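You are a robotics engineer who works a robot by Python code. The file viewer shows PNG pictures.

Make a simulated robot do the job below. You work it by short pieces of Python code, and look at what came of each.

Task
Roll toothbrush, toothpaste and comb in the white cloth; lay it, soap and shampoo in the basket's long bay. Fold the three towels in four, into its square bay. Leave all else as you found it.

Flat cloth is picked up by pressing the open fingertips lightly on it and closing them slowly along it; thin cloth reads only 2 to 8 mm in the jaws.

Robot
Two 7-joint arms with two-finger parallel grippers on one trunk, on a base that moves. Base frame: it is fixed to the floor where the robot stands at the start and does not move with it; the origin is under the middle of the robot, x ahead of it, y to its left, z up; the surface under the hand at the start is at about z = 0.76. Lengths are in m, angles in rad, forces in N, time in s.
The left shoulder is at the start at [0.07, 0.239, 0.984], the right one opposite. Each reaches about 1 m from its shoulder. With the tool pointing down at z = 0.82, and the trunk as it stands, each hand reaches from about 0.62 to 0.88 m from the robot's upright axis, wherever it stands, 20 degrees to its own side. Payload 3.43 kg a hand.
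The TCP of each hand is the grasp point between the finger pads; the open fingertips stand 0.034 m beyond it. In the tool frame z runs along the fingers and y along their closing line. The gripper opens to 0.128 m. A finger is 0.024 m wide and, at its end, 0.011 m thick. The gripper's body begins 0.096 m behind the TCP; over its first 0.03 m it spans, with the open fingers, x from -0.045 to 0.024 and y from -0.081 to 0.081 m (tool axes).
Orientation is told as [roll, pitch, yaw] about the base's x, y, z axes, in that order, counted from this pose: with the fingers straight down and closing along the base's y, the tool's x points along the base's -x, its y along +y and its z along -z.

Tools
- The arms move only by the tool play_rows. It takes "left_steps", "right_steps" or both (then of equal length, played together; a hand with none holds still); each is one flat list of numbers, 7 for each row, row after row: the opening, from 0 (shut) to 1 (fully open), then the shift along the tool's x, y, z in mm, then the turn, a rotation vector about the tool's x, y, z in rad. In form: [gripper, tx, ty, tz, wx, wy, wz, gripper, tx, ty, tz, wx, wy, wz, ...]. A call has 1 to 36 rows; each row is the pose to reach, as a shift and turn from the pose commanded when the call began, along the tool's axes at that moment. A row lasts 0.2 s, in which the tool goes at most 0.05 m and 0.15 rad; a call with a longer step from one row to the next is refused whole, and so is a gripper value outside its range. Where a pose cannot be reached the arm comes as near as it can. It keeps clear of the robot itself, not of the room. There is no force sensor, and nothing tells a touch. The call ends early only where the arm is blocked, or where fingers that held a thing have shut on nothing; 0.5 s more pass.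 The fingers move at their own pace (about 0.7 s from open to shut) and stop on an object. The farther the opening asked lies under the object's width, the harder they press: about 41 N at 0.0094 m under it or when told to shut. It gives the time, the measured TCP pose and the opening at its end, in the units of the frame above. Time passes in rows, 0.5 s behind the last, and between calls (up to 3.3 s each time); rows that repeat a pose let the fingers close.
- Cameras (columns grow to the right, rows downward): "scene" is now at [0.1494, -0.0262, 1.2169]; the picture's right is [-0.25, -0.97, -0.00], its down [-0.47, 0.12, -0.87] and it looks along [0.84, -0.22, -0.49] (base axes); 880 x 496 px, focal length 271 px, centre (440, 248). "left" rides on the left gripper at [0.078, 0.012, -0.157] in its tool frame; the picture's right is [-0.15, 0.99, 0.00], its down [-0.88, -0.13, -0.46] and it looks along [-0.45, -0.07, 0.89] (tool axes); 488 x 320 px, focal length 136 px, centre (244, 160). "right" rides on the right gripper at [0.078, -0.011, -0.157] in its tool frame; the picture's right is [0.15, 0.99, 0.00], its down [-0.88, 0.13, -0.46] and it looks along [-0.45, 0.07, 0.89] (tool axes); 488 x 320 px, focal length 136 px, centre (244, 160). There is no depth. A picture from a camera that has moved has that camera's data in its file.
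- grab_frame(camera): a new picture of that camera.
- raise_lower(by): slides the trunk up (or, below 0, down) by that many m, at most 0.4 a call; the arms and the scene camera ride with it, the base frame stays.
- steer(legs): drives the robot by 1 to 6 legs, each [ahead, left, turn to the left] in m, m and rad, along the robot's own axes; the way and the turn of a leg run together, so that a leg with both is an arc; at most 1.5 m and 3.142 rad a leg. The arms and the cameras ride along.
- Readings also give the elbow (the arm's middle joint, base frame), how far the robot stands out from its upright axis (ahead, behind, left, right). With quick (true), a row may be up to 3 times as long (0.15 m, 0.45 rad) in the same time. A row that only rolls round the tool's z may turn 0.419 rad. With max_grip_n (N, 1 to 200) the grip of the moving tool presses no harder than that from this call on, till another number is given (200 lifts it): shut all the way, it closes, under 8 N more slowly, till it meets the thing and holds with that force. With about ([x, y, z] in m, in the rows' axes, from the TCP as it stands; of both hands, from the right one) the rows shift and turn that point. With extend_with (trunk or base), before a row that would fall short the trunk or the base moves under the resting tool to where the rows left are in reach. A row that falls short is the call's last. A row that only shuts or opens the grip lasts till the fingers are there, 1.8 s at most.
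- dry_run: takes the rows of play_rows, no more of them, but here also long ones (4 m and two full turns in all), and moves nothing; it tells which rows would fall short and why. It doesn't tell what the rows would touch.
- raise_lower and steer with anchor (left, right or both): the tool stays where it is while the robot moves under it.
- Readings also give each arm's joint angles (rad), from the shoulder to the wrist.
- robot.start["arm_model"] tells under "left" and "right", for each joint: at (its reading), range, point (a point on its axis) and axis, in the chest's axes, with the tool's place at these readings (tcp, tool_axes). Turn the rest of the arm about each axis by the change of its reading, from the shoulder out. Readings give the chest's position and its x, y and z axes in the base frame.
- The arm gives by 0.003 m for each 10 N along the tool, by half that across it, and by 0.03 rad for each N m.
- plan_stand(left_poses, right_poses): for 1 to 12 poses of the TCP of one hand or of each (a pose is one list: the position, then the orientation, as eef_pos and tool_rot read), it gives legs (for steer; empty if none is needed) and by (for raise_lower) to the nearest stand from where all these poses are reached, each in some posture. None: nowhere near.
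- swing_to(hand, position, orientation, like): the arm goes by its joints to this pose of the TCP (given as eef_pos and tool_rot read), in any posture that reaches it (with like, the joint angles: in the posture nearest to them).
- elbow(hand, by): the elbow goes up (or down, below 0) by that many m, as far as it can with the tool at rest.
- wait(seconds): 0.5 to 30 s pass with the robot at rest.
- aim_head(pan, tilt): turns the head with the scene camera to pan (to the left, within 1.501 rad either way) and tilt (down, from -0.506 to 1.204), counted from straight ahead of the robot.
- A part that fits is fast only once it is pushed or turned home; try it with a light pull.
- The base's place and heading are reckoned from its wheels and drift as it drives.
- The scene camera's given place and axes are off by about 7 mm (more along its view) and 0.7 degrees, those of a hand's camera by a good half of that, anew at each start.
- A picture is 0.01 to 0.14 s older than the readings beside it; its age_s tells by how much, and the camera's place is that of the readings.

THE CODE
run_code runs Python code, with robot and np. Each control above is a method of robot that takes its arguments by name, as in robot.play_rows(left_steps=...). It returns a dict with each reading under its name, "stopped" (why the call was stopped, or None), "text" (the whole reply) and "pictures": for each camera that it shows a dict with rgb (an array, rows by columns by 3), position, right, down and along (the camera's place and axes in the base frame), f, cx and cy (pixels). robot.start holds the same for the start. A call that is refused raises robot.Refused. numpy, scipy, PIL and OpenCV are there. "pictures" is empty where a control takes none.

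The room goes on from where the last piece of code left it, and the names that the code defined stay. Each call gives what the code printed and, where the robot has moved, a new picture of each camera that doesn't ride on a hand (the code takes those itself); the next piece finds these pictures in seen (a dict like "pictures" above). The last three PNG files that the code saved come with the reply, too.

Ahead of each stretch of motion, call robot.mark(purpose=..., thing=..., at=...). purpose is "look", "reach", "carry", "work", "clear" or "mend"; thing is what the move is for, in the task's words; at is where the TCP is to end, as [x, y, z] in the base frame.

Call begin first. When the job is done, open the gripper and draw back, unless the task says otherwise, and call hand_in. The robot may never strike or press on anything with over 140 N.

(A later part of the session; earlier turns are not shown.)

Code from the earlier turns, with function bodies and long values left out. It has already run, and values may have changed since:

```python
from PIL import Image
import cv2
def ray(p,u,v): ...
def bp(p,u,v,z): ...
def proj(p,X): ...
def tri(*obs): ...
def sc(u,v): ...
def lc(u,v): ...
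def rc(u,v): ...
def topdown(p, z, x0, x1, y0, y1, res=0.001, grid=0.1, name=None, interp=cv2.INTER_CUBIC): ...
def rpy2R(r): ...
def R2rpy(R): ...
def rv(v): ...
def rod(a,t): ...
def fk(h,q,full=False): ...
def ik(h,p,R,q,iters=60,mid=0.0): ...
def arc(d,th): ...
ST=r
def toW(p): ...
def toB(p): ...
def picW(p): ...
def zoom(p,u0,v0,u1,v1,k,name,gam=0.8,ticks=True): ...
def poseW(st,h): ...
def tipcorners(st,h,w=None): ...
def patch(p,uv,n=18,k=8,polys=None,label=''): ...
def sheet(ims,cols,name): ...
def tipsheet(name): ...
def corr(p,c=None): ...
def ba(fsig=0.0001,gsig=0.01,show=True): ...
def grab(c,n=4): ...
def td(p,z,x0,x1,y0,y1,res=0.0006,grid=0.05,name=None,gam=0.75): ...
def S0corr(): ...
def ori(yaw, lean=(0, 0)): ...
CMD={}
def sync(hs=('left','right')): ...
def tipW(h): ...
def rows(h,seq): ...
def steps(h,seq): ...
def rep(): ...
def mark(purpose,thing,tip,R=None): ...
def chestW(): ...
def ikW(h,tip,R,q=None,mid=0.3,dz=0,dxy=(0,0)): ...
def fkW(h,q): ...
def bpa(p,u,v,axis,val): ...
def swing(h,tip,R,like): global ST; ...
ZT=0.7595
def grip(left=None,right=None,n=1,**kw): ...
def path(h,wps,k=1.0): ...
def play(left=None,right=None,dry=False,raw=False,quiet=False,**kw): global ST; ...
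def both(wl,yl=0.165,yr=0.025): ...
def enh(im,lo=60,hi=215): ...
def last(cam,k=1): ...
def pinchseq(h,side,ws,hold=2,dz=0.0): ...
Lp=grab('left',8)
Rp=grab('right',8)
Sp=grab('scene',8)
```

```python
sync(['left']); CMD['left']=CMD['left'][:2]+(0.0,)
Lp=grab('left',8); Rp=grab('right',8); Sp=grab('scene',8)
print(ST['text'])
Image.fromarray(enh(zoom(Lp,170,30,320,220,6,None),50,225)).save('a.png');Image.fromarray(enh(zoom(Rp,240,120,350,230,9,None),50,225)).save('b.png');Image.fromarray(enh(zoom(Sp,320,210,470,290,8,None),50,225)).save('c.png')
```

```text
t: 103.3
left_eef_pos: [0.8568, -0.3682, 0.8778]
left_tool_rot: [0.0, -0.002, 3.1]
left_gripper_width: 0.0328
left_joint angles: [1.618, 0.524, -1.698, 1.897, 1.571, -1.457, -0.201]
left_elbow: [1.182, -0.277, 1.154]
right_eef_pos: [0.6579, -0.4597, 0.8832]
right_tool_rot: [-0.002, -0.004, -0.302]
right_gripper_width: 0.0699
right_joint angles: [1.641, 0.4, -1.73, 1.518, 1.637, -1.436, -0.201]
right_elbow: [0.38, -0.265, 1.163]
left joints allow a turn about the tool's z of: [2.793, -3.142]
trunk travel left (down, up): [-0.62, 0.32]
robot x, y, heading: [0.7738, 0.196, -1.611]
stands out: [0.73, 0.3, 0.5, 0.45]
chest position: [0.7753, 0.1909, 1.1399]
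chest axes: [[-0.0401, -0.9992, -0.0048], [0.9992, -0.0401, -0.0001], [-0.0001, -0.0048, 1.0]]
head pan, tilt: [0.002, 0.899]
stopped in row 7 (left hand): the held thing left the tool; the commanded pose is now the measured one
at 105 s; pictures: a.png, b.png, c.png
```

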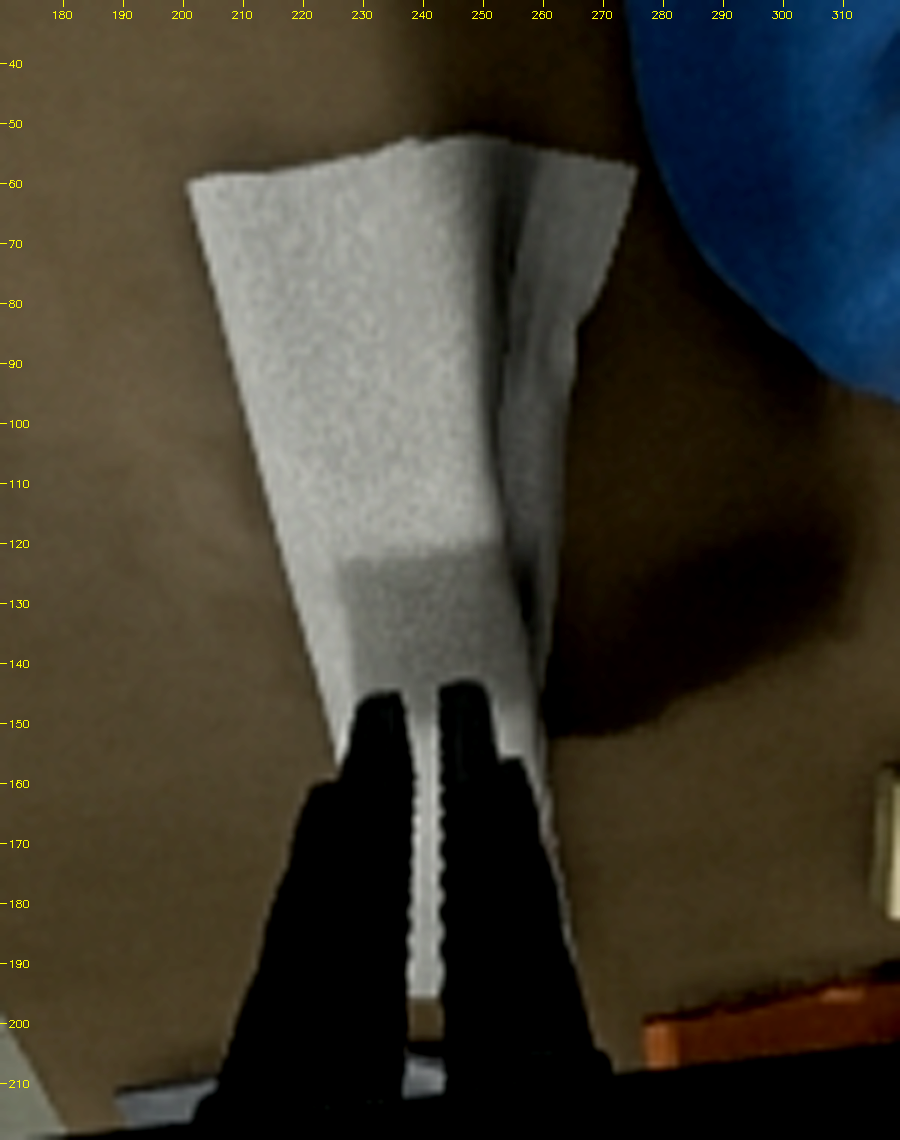

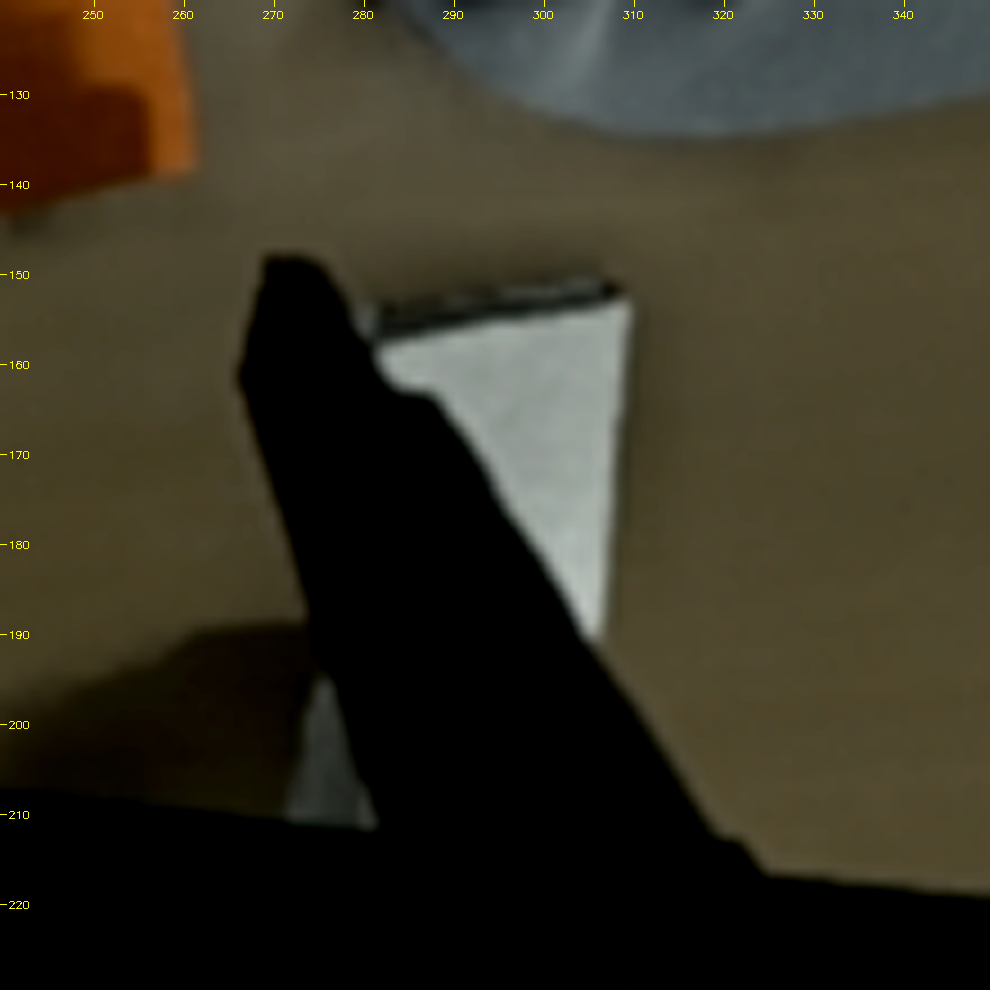

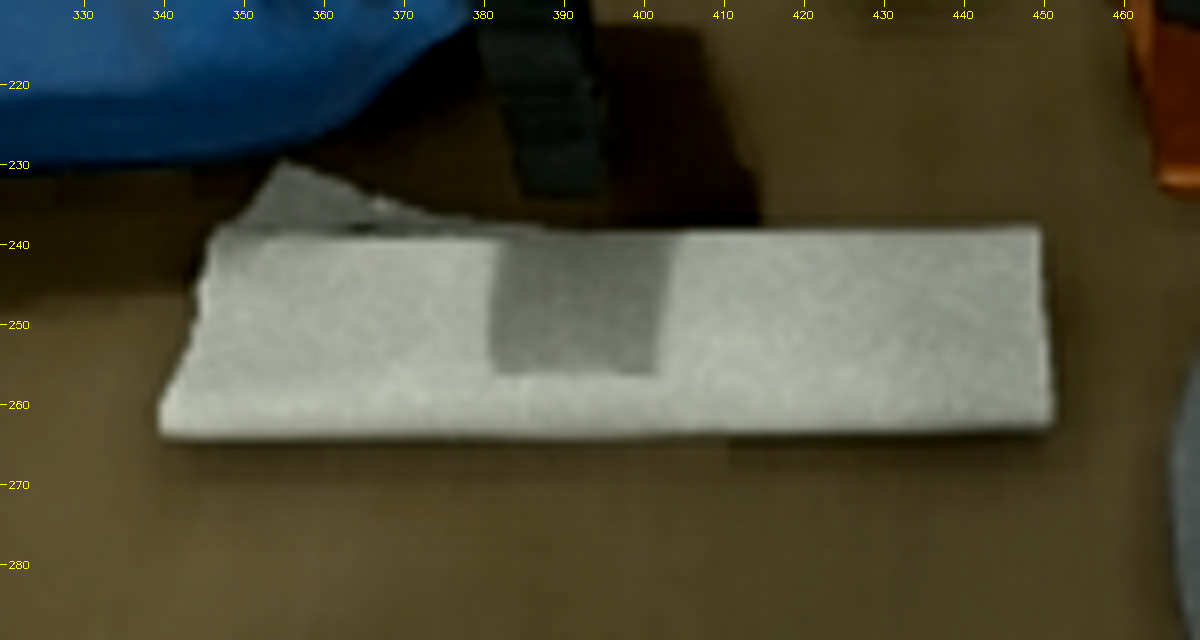

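```python
mark('look','roll',[0.555,-0.045,ZT+0.05])
play(right=[(10,[0.555,-0.03,ZT+0.075],ori(90,(0,-52)),0.09)],left=[(10,[0.56,0.17,ZT+0.085],None,0.09)])
Lp=grab('left',8); Rp=grab('right',12); Sp=grab('scene',8)
print(Rp['position'])
Image.fromarray(enh(zoom(Lp,170,70,320,220,6,None),50,225)).save('a.png');Image.fromarray(enh(zoom(Rp,195,80,295,170,11,None),20,225)).save('b.png')
```

```text
left tip [0.5599 0.1702 0.8448] err mm [-0.1  0.2  0.3] rot err [-0.001 -0.002 -0.002] w 0.0902 q [ 1.61  0.67 -1.69  1.94  1.56 -1.46 -0.3 ] elb [0.42 0.48 1.15]
right tip [ 0.5548 -0.0293  0.8342] err mm [-0.2  0.7 -0.3] rot err [0.003 0.001 0.005] w 0.0908 q [ 1.18  0.81 -1.42  1.91  1.84 -0.77 -0.74] elb [ 0.37 -0.53  1.02]
t 107.8 chest [0.0043 0.0014 1.1401] stopped None []
[ 0.567  -0.2246  0.8872]
at 108 s; pictures: scene, a.png, b.png
```

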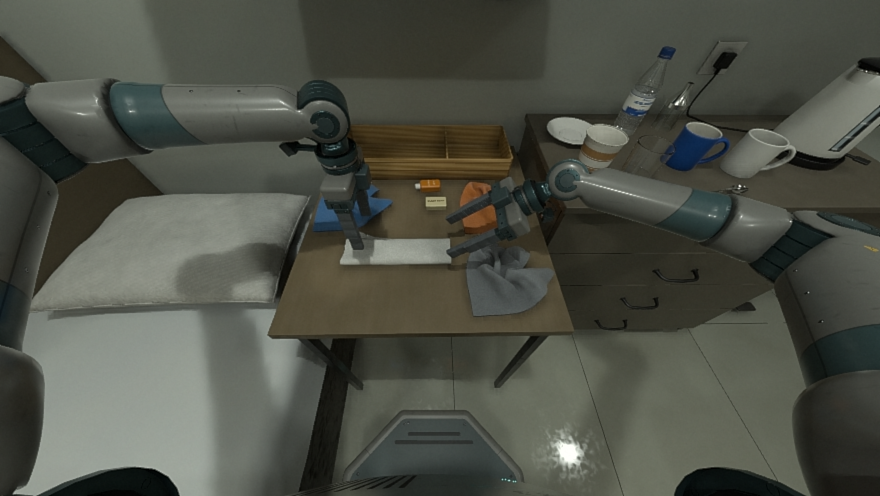

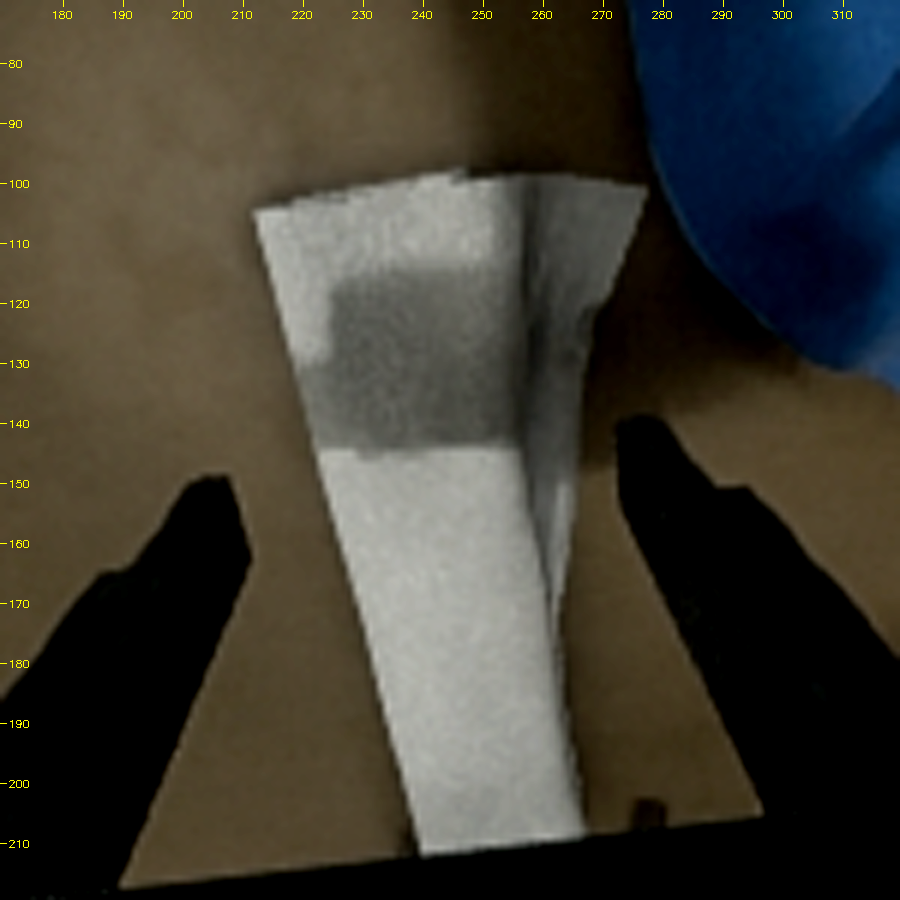

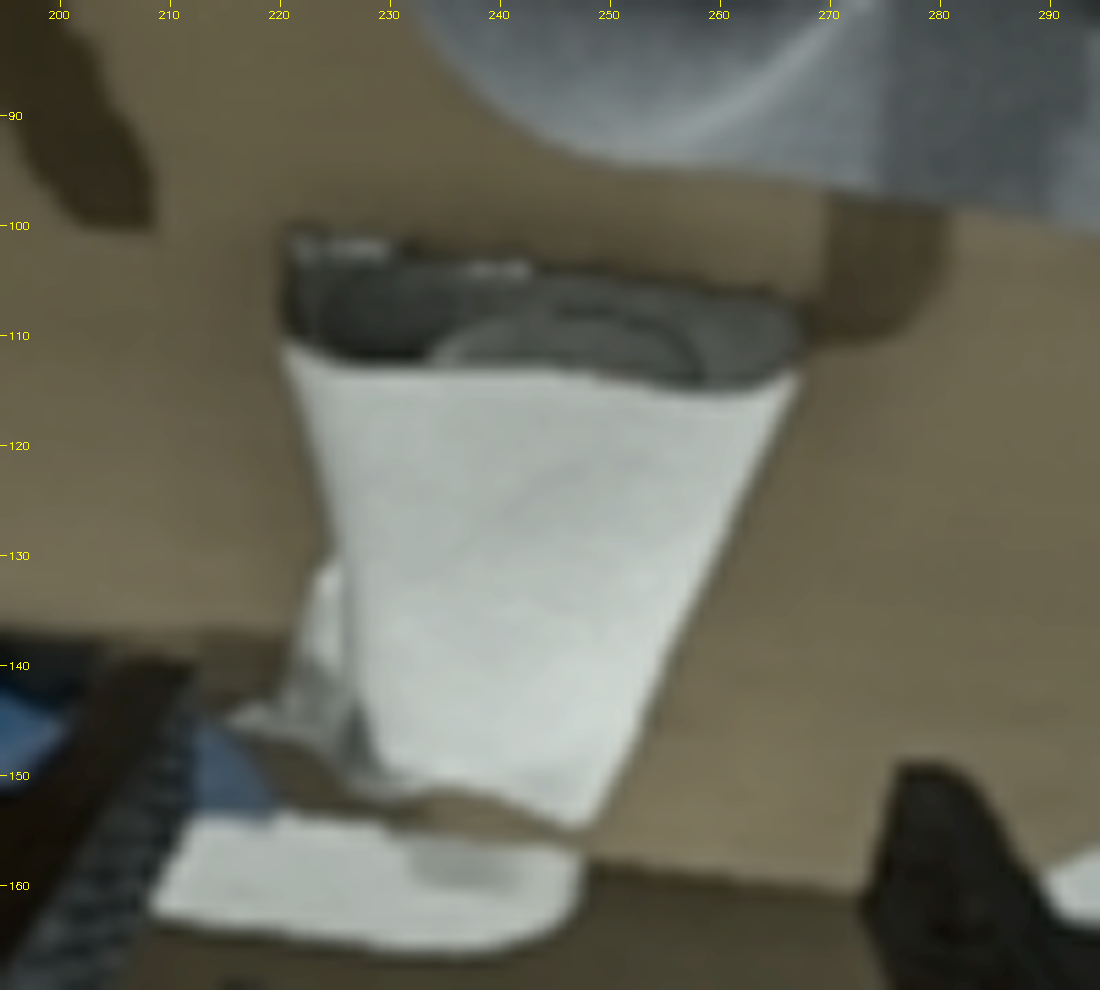

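```python
def xsec(p,y,x0,x1,z0,z1,res=0.0001,name=None,lo=30,hi=160):
    xs=np.arange(x0,x1,res); zs=np.arange(z1,z0,-res); Zz,X=np.meshgrid(zs,xs,indexing='ij')
    uv=proj(p,np.stack([X,np.full_like(X,y),Zz+ZT],-1)).astype(np.float32)
    im=enh(cv2.remap(np.ascontiguousarray(p['rgb']),uv[...,0],uv[...,1],cv2.INTER_LANCZOS4),lo,hi)
    for gx in np.arange(np.ceil(x0*100)/100,x1,0.01): c=int((gx-x0)/res); cv2.line(im,(c,0),(c,8),(255,0,0)); cv2.putText(im,'%.2f'%gx,(c-12,20),0,0.4,(255,0,0))
    for gz in np.arange(np.ceil(z0*100)/100,z1,0.01): c=int((z1-gz)/res); cv2.line(im,(0,c),(8,c),(255,0,0)); cv2.putText(im,'%.2f'%gz,(10,c+4),0,0.4,(255,0,0))
    if name: Image.fromarray(im).save(name)
    return im
Rp=grab('right',30)
print(tri((Rp,267.5,111.5),(Sp,451,260)))
xsec(Rp,-0.033,0.50,0.62,-0.015,0.05,name='a.png',lo=25,hi=120);
Image.fromarray(enh(td(Lp,ZT+0.012,0.48,0.66,-0.07,0.26,res=0.0003,grid=0.02),40,215)).save('b.png')
```

```text
(array([ 0.5279, -0.0376,  0.7729]), [array([-1.5,  1. ]), array([0.5, 0.9])])
at 108 s; pictures: a.png, b.png
```

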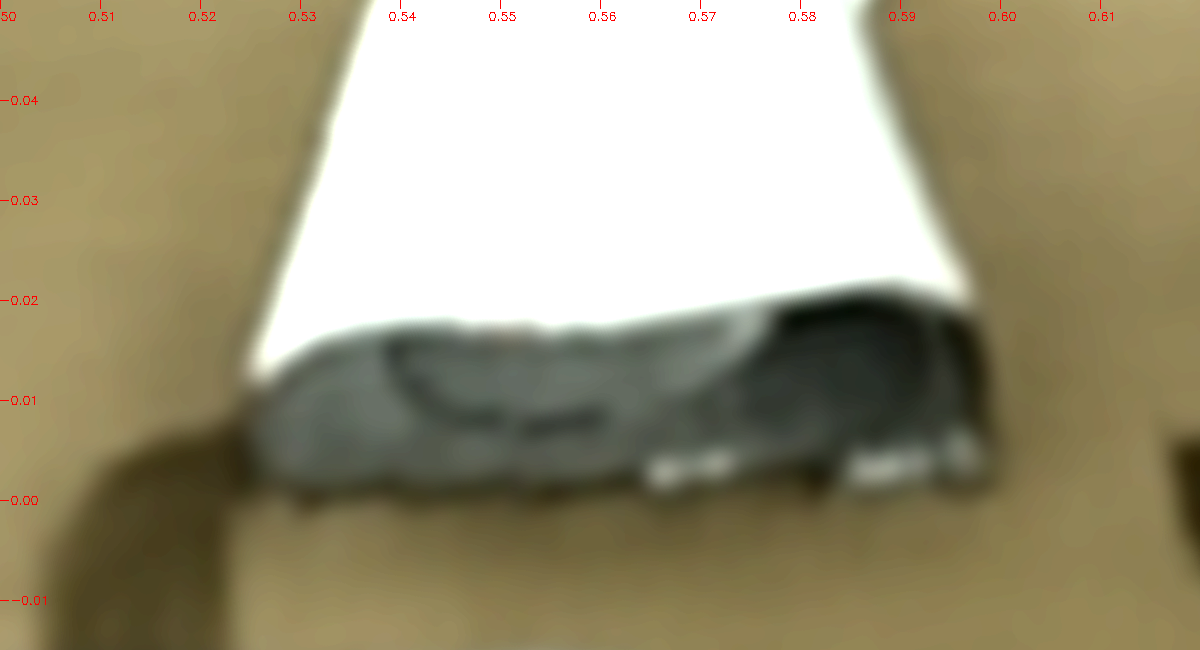

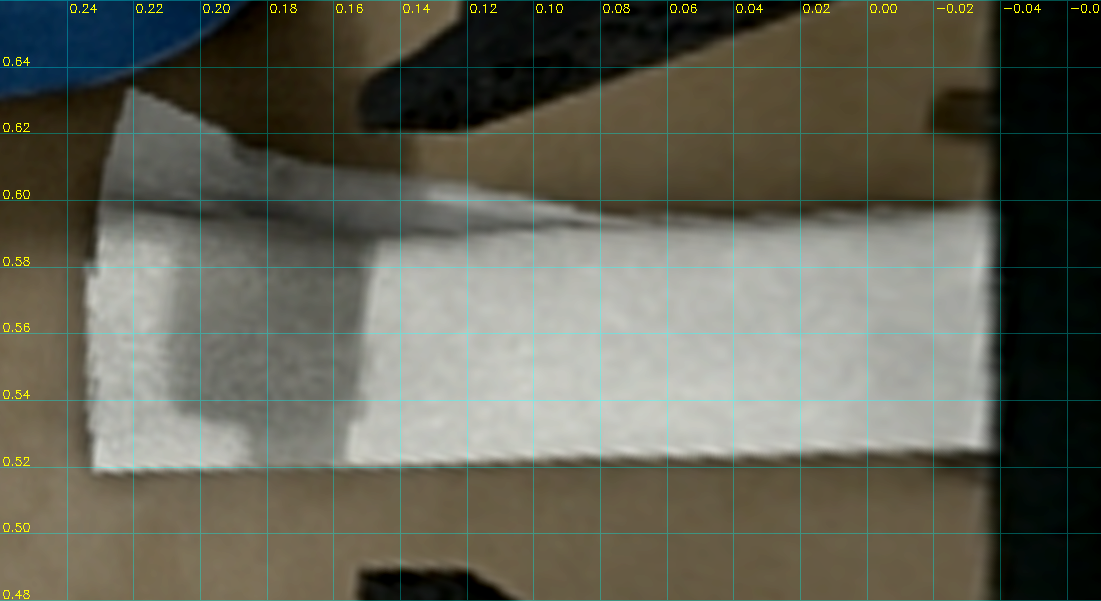

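```python
def warpg(p,X,Y,Zh):
    uv=proj(p,np.stack([X,Y,Zh+0*X],-1)).astype(np.float32)
    if 'lg' not in p: p['lg']=np.log(p['rgb'].astype(np.float32).mean(2)+5)
    return cv2.remap(p['lg'],uv[...,0],uv[...,1],cv2.INTER_CUBIC,borderValue=0)
def sweep(ps,x0,x1,y0,y1,zs,res=0.001,hp=2.5,win=5,clip=0.02):
    xs=np.arange(x1,x0,-res); ys=np.arange(y1,y0,-res); X,Y=np.meshgrid(xs,ys,indexing='ij'); C=[]
    G=lambda a,s: cv2.GaussianBlur(a,(0,0),s)
    for z in zs:
        W=[]
        for p in ps:
            w=warpg(p,X,Y,ZT+z); w=w-G(w,hp); W.append(w/np.sqrt(G(w*w,2.5)+1e-6))
        C.append(sum(G(W[i]*W[j],win) for i in range(len(W)) for j in range(i))/(len(W)*(len(W)-1)/2))
    C=np.array(C); return xs,ys,np.array(zs)[C.argmax(0)],C.max(0)
def showh(xs,ys,H,Cf,name,zmax=0.04,thr=0.3,k=3):
    im=cv2.applyColorMap((np.clip(H/zmax,0,1)*255).astype(np.uint8),cv2.COLORMAP_TURBO)[...,::-1].copy(); im[Cf<thr]=0
    im=cv2.resize(im,None,fx=k,fy=k,interpolation=cv2.INTER_NEAREST); res=xs[0]-xs[1]
    for gx in np.arange(np.ceil(xs[-1]*50)/50,xs[0],0.02): cv2.putText(im,'%.2f'%gx,(0,int((xs[0]-gx)/res*k)+4),0,0.4,(255,255,255))
    for gy in np.arange(np.ceil(ys[-1]*50)/50,ys[0],0.02): cv2.putText(im,'%.2f'%gy,(int((ys[0]-gy)/res*k)-14,12),0,0.4,(255,255,255))
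    Image.fromarray(im).save(name)
La,Lb=last('left',2),last('left',1)
print(La['position'],Lb['position'])
xs,ys,H,Cf=sweep([La,Lb],0.49,0.65,-0.06,0.26,np.arange(-0.005,0.05,0.001),win=4)
showh(xs,ys,H,Cf,'a.png')
for y in [0.22,0.19,0.16,0.13,0.10,0.07,0.04,0.01]:
    j=np.argmin(abs(ys-y)); print(y,[int(1000*H[np.argmin(abs(xs-x)),j]) if Cf[np.argmin(abs(xs-x)),j]>0.3 else -99 for x in np.arange(0.525,0.6,0.005)])
```

```text
[0.5753 0.1823 1.0288] [0.5747 0.2467 1.0298]
0.22 [41, 49, 16, 15, 13, 13, 12, 12, 12, 13, 16, 19, 20, 20, 18]
0.19 [36, 49, 18, 18, 16, 16, 16, 16, 18, 21, 23, 24, 24, 49, -5]
0.16 [36, 49, 49, 24, 21, 22, 23, 26, 24, -99, -99, 49, 49, 23, 37]
0.13 [32, 49, 20, 24, 28, 31, 32, 30, 29, 28, 31, 31, 29, -5, 32]
0.1 [26, 43, 49, -99, -99, 20, 23, 27, -99, 28, 26, 27, 27, 24, 21]
0.07 [7, -99, -99, -99, -99, -99, -99, -99, -99, -99, -99, -99, 24, 41, 35]
0.04 [-99, -99, -99, -99, 29, -99, -99, -99, -99, -99, -99, -99, -99, -99, 7]
0.01 [-99, -99, -99, -99, -99, -99, -99, -99, -99, 24, 26, -99, -99, -99, -99]
at 108 s; pictures: a.png
```

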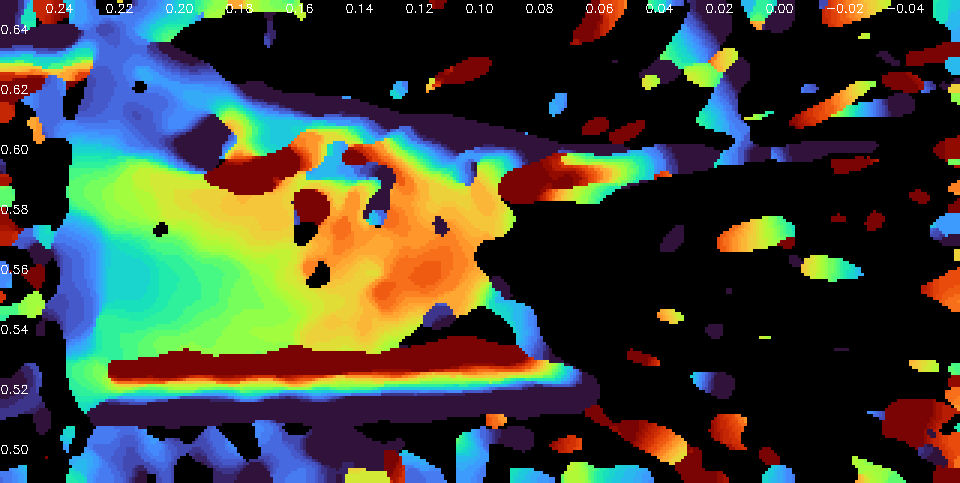

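```python
mark('mend','white cloth',[0.656,0.135,ZT])
play(left=[(4,[0.615,0.137,ZT+0.04],None,0.02),(4,[0.6165,0.135,ZT+0.0003],None,None)],right=[(8,[0.56,-0.045,ZT+0.07],ori(90,(0,-30)),0.085)])
play(left=[(6,[0.657,0.135,ZT+0.0003],None,None)])
Lp=grab('left',8); Rp=grab('right',12); Sp=grab('scene',8)
Image.fromarray(enh(zoom(Lp,130,40,300,220,5,None),50,225)).save('a.png');Image.fromarray(enh(zoom(Rp,185,90,295,190,9,None),20,225)).save('b.png');Image.fromarray(enh(zoom(Sp,320,210,470,290,8,None),50,225)).save('c.png')
```

```text
left tip [0.6143 0.133  0.7701] err mm [-2.2 -2.  10.3] rot err [ 0.005  0.03  -0.002] w 0.0493 q [ 1.5   0.51 -1.73  1.66  1.52 -1.4  -0.42] elb [0.46 0.42 1.11]
right tip [ 0.56   -0.0446  0.8291] err mm [-0.   0.4 -0.4] rot err [ 0.005 -0.002  0.001] w 0.085 q [ 1.42  0.69 -1.57  1.92  1.62 -1.02 -0.4 ] elb [ 0.42 -0.49  1.09]
t 110.9 chest [0.0019 0.0009 1.14  ] stopped None []
left tip [0.6565 0.1344 0.7625] err mm [-0.5 -0.6  2.7] rot err [0.    0.009 0.001] w 0.0235 q [ 1.5   0.47 -1.74  1.52  1.52 -1.37 -0.52] elb [0.47 0.41 1.1 ]
right tip [ 0.5606 -0.0442  0.8296] err mm [0.6 0.8 0.1] rot err [0.005 0.    0.002] w 0.085 q [ 1.42  0.69 -1.57  1.92  1.62 -1.02 -0.4 ] elb [ 0.42 -0.49  1.09]
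t 112.9 chest [0.0038 0.0012 1.1396] stopped None []
at 113 s; pictures: scene, a.png, b.png, c.png
```

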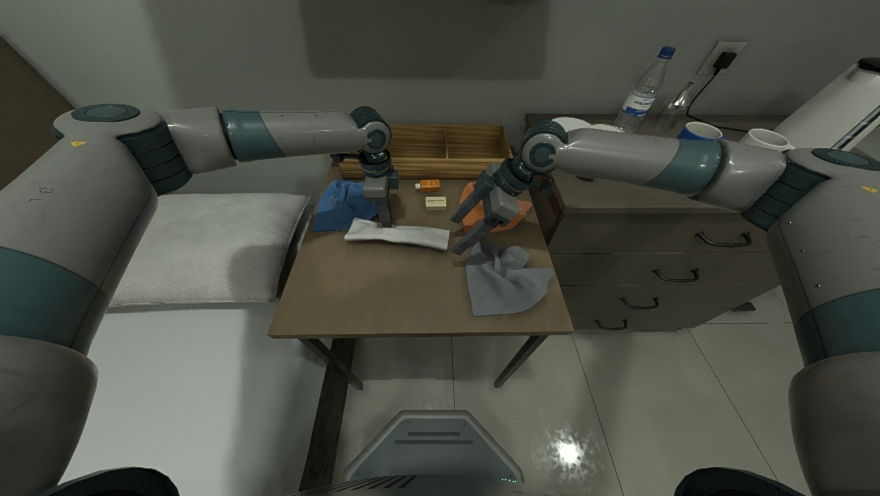

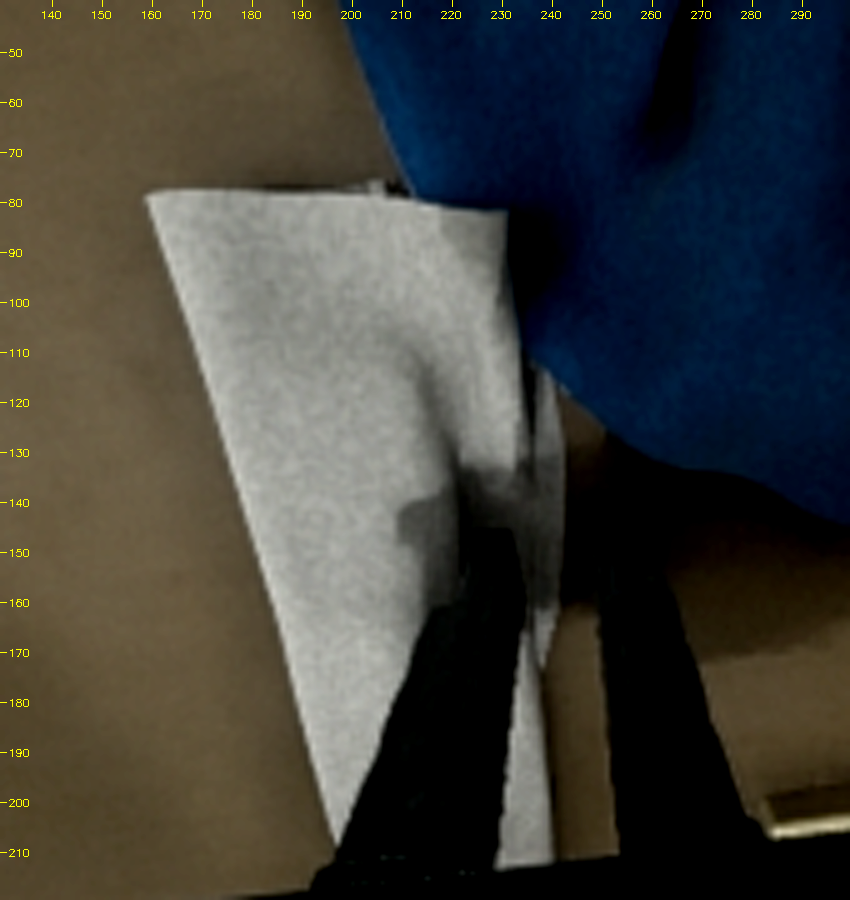

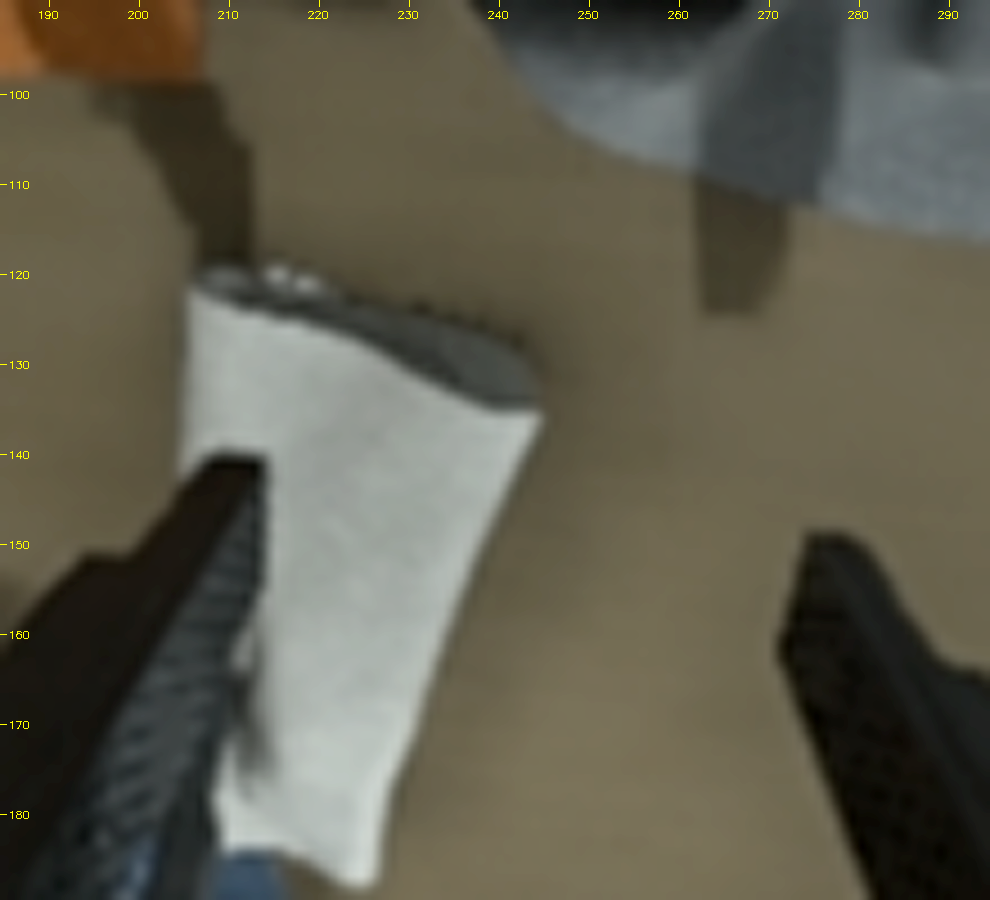

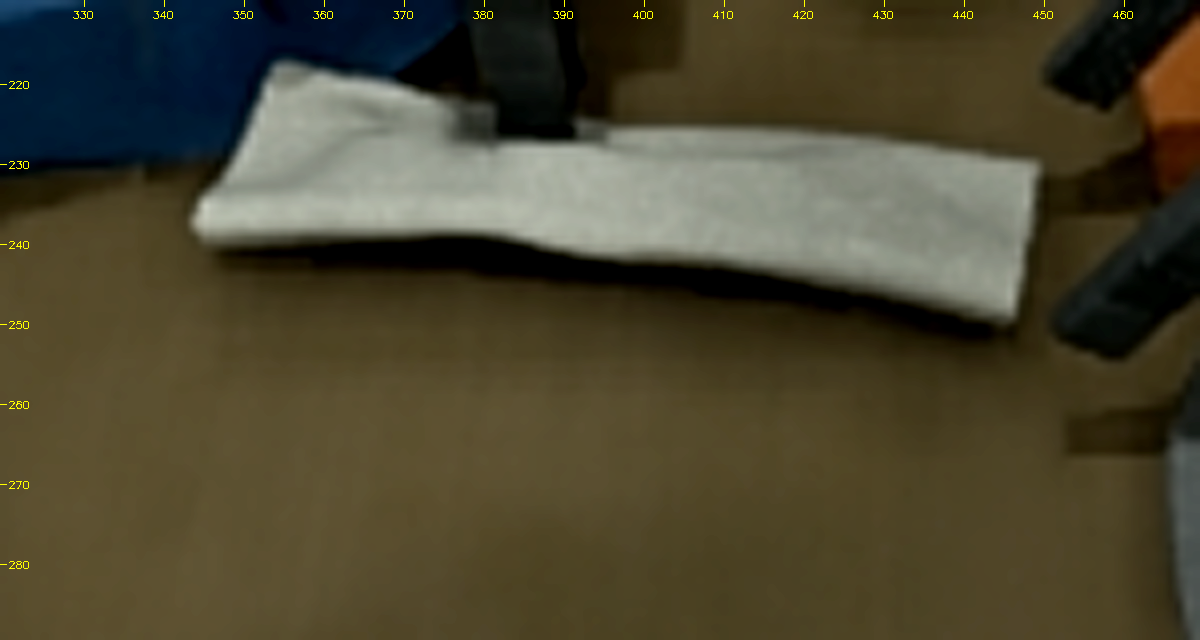

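```python
mark('mend','white cloth',[0.62,0.15,ZT+0.08])
play(left=[(2,[0.659,0.135,ZT+0.03],None,None),(4,[0.63,0.16,ZT+0.08],None,0.09)],max_grip_n=200)
Lp=grab('left',10); Rp=grab('right',12); Sp=grab('scene',8)
Image.fromarray(enh(td(Lp,ZT+0.015,0.54,0.72,-0.07,0.28,res=0.0003,grid=0.02),40,215)).save('a.png');Image.fromarray(enh(zoom(Rp,185,90,295,190,9,None),20,225)).save('b.png');Image.fromarray(enh(zoom(Sp,320,200,470,280,8,None),50,225)).save('c.png')
```

```text
left tip [0.6297 0.1597 0.8391] err mm [-0.3 -0.3 -0.4] rot err [-0.    -0.002  0.002] w 0.0899 q [ 1.6   0.57 -1.7   1.69  1.58 -1.45 -0.46] elb [0.45 0.45 1.15]
right tip [ 0.5611 -0.044   0.8291] err mm [ 1.1  1.  -0.4] rot err [0.003 0.    0.002] w 0.085 q [ 1.42  0.69 -1.58  1.92  1.61 -1.02 -0.4 ] elb [ 0.42 -0.49  1.09]
t 115.0 chest [0.0047 0.0015 1.1433] stopped None []
at 115 s; pictures: scene, a.png, b.png, c.png
```

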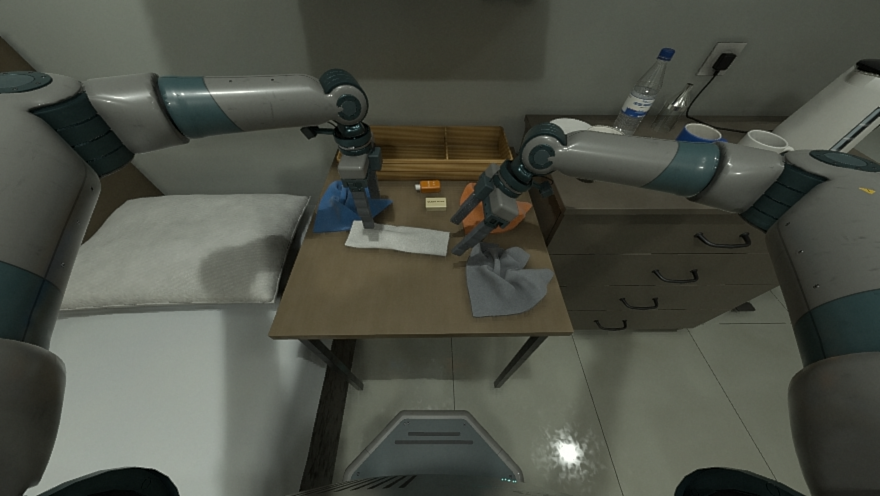

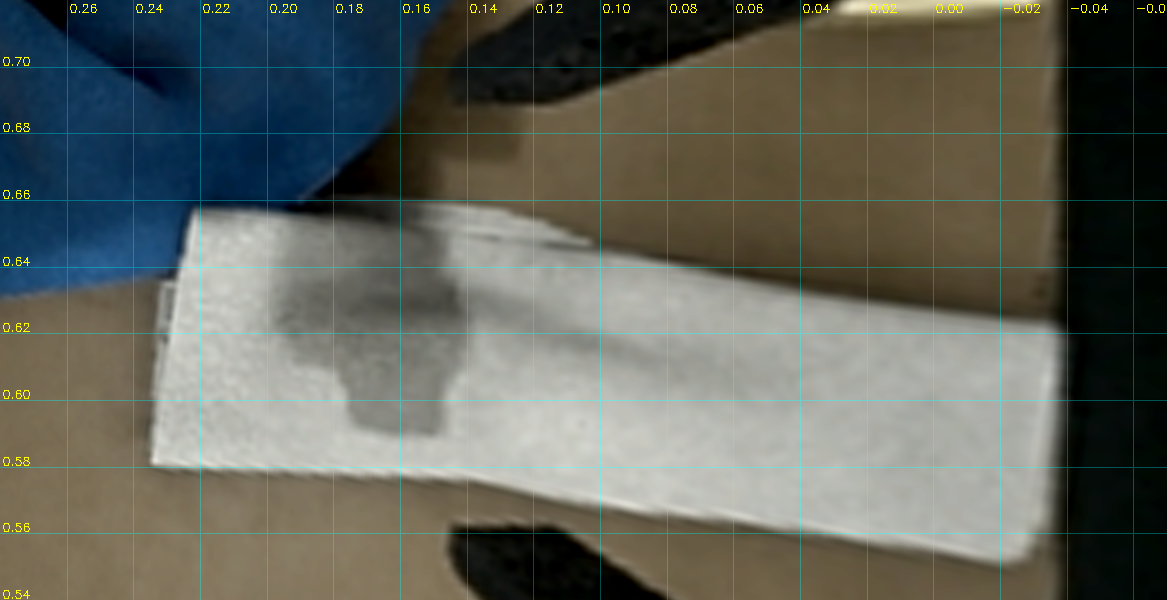

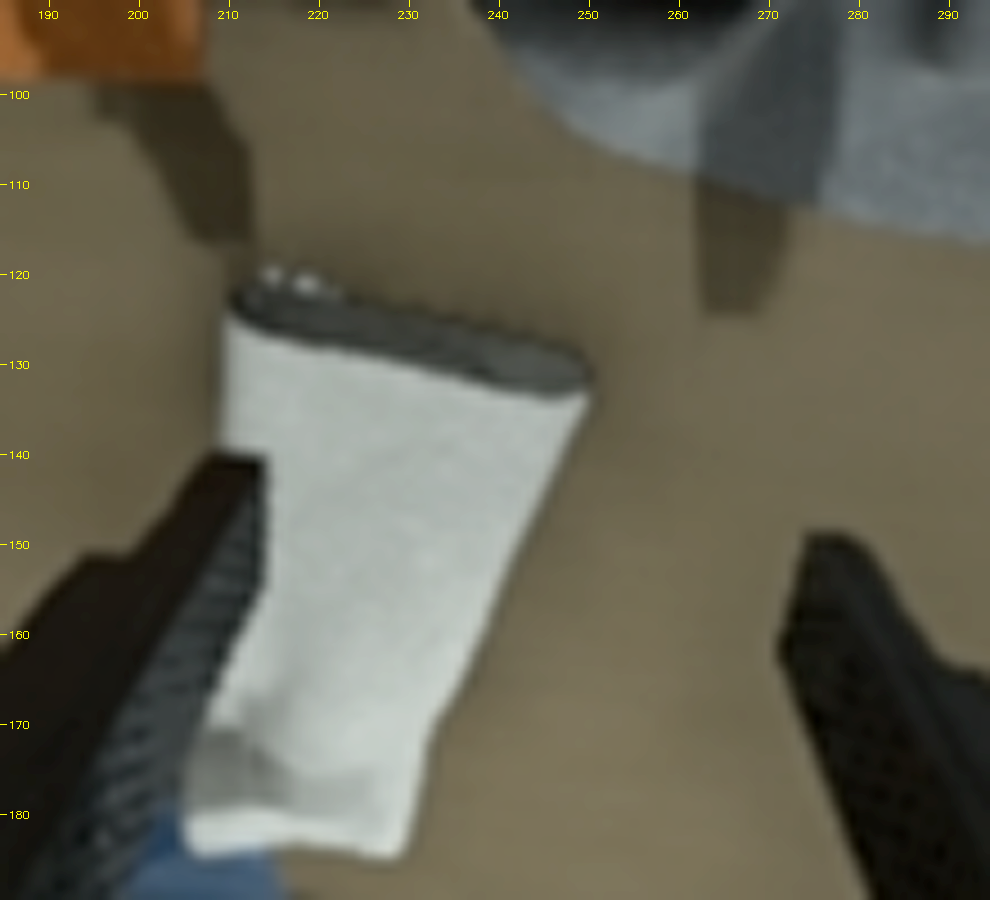

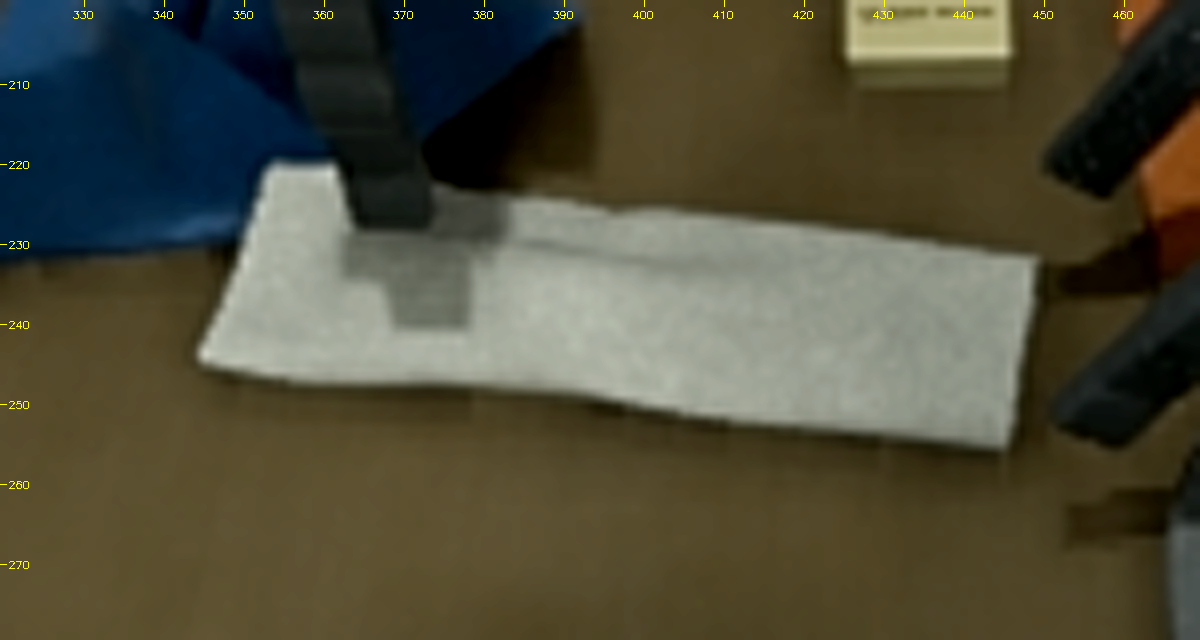

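```python
mark('mend','white cloth',[0.70,0.13,ZT])
play(left=[(5,[0.664,0.138,ZT+0.03],ori(-96),0.0),(3,[0.6635,0.137,ZT+0.0003],None,None)])
Lp=grab('left',6)
Image.fromarray(enh(zoom(Lp,160,70,300,210,6,None),20,225)).save('a.png')
```

```text
left tip [0.6634 0.1369 0.761 ] err mm [-0.1 -0.1  1.2] rot err [-0.002 -0.002  0.003] w 0.0 q [ 1.48  0.47 -1.72  1.5   1.49 -1.37 -0.63] elb [0.46 0.41 1.1 ]
right tip [ 0.5608 -0.0441  0.8293] err mm [ 0.8  0.9 -0.2] rot err [0.003 0.    0.002] w 0.085 q [ 1.42  0.69 -1.58  1.92  1.61 -1.02 -0.4 ] elb [ 0.42 -0.49  1.09]
t 117.1 chest [0.0046 0.0013 1.1434] stopped None []
at 117 s; pictures: scene, a.png
```

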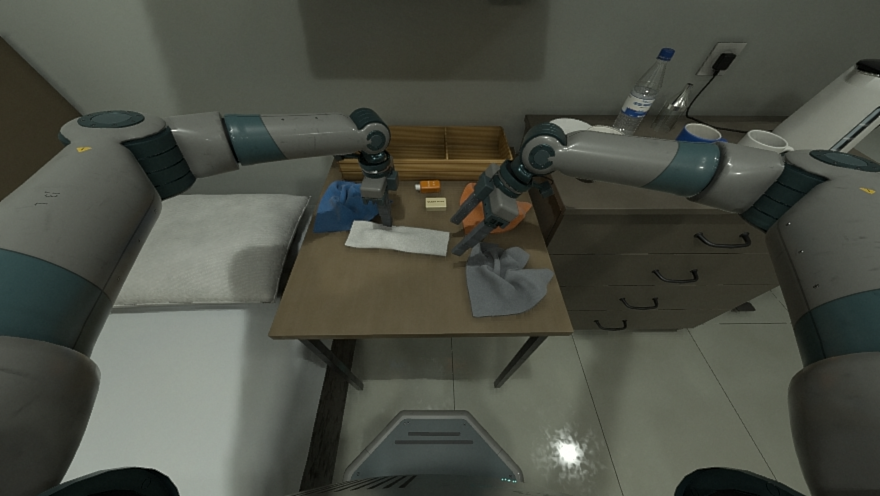

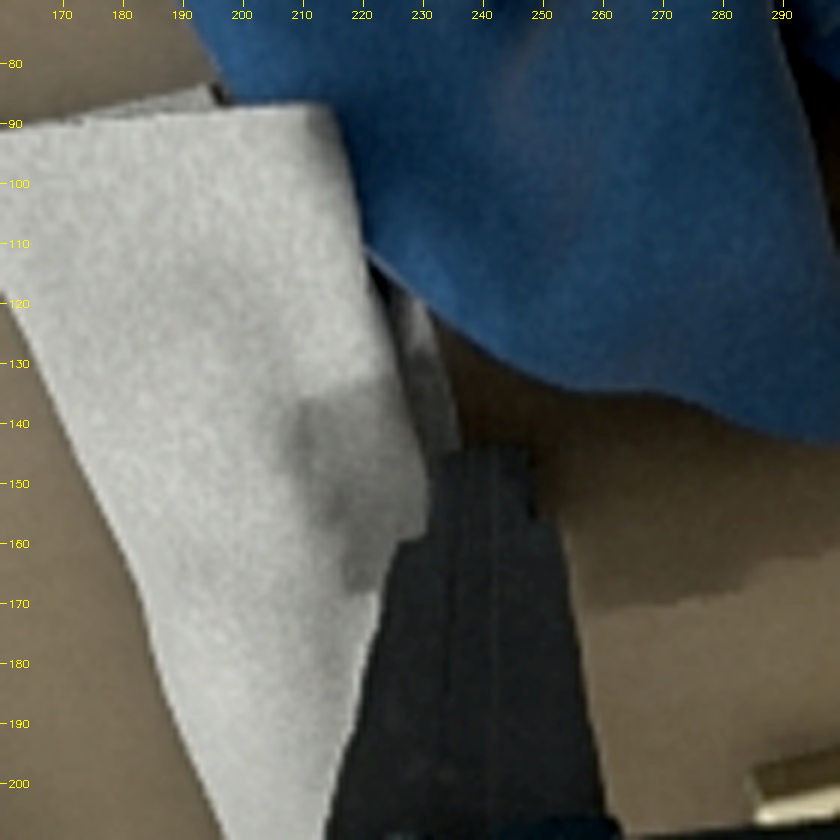

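```python
play(left=[(1,[0.665,0.137,ZT-0.0004],None,None),(5,[0.699,0.132,ZT-0.0004],None,None)])
Lp=grab('left',10); Rp=grab('right',12); Sp=grab('scene',8)
Image.fromarray(enh(zoom(Lp,140,70,290,220,6,None),20,225)).save('a.png');Image.fromarray(enh(zoom(Rp,175,90,285,190,9,None),20,225)).save('b.png');Image.fromarray(enh(zoom(Sp,320,200,470,280,8,None),50,225)).save('c.png')
```

```text
left tip [0.6989 0.1315 0.7609] err mm [-0.1 -0.5  1.8] rot err [-0.002  0.     0.003] w 0.0 q [ 1.49  0.4  -1.72  1.34  1.54 -1.37 -0.73] elb [0.47 0.38 1.1 ]
right tip [ 0.5608 -0.0441  0.8293] err mm [ 0.8  0.9 -0.2] rot err [0.005 0.    0.002] w 0.085 q [ 1.42  0.69 -1.57  1.93  1.62 -1.02 -0.39] elb [ 0.42 -0.49  1.09]
t 118.7 chest [0.0044 0.0011 1.1403] stopped None []
at 119 s; pictures: scene, a.png, b.png, c.png
```

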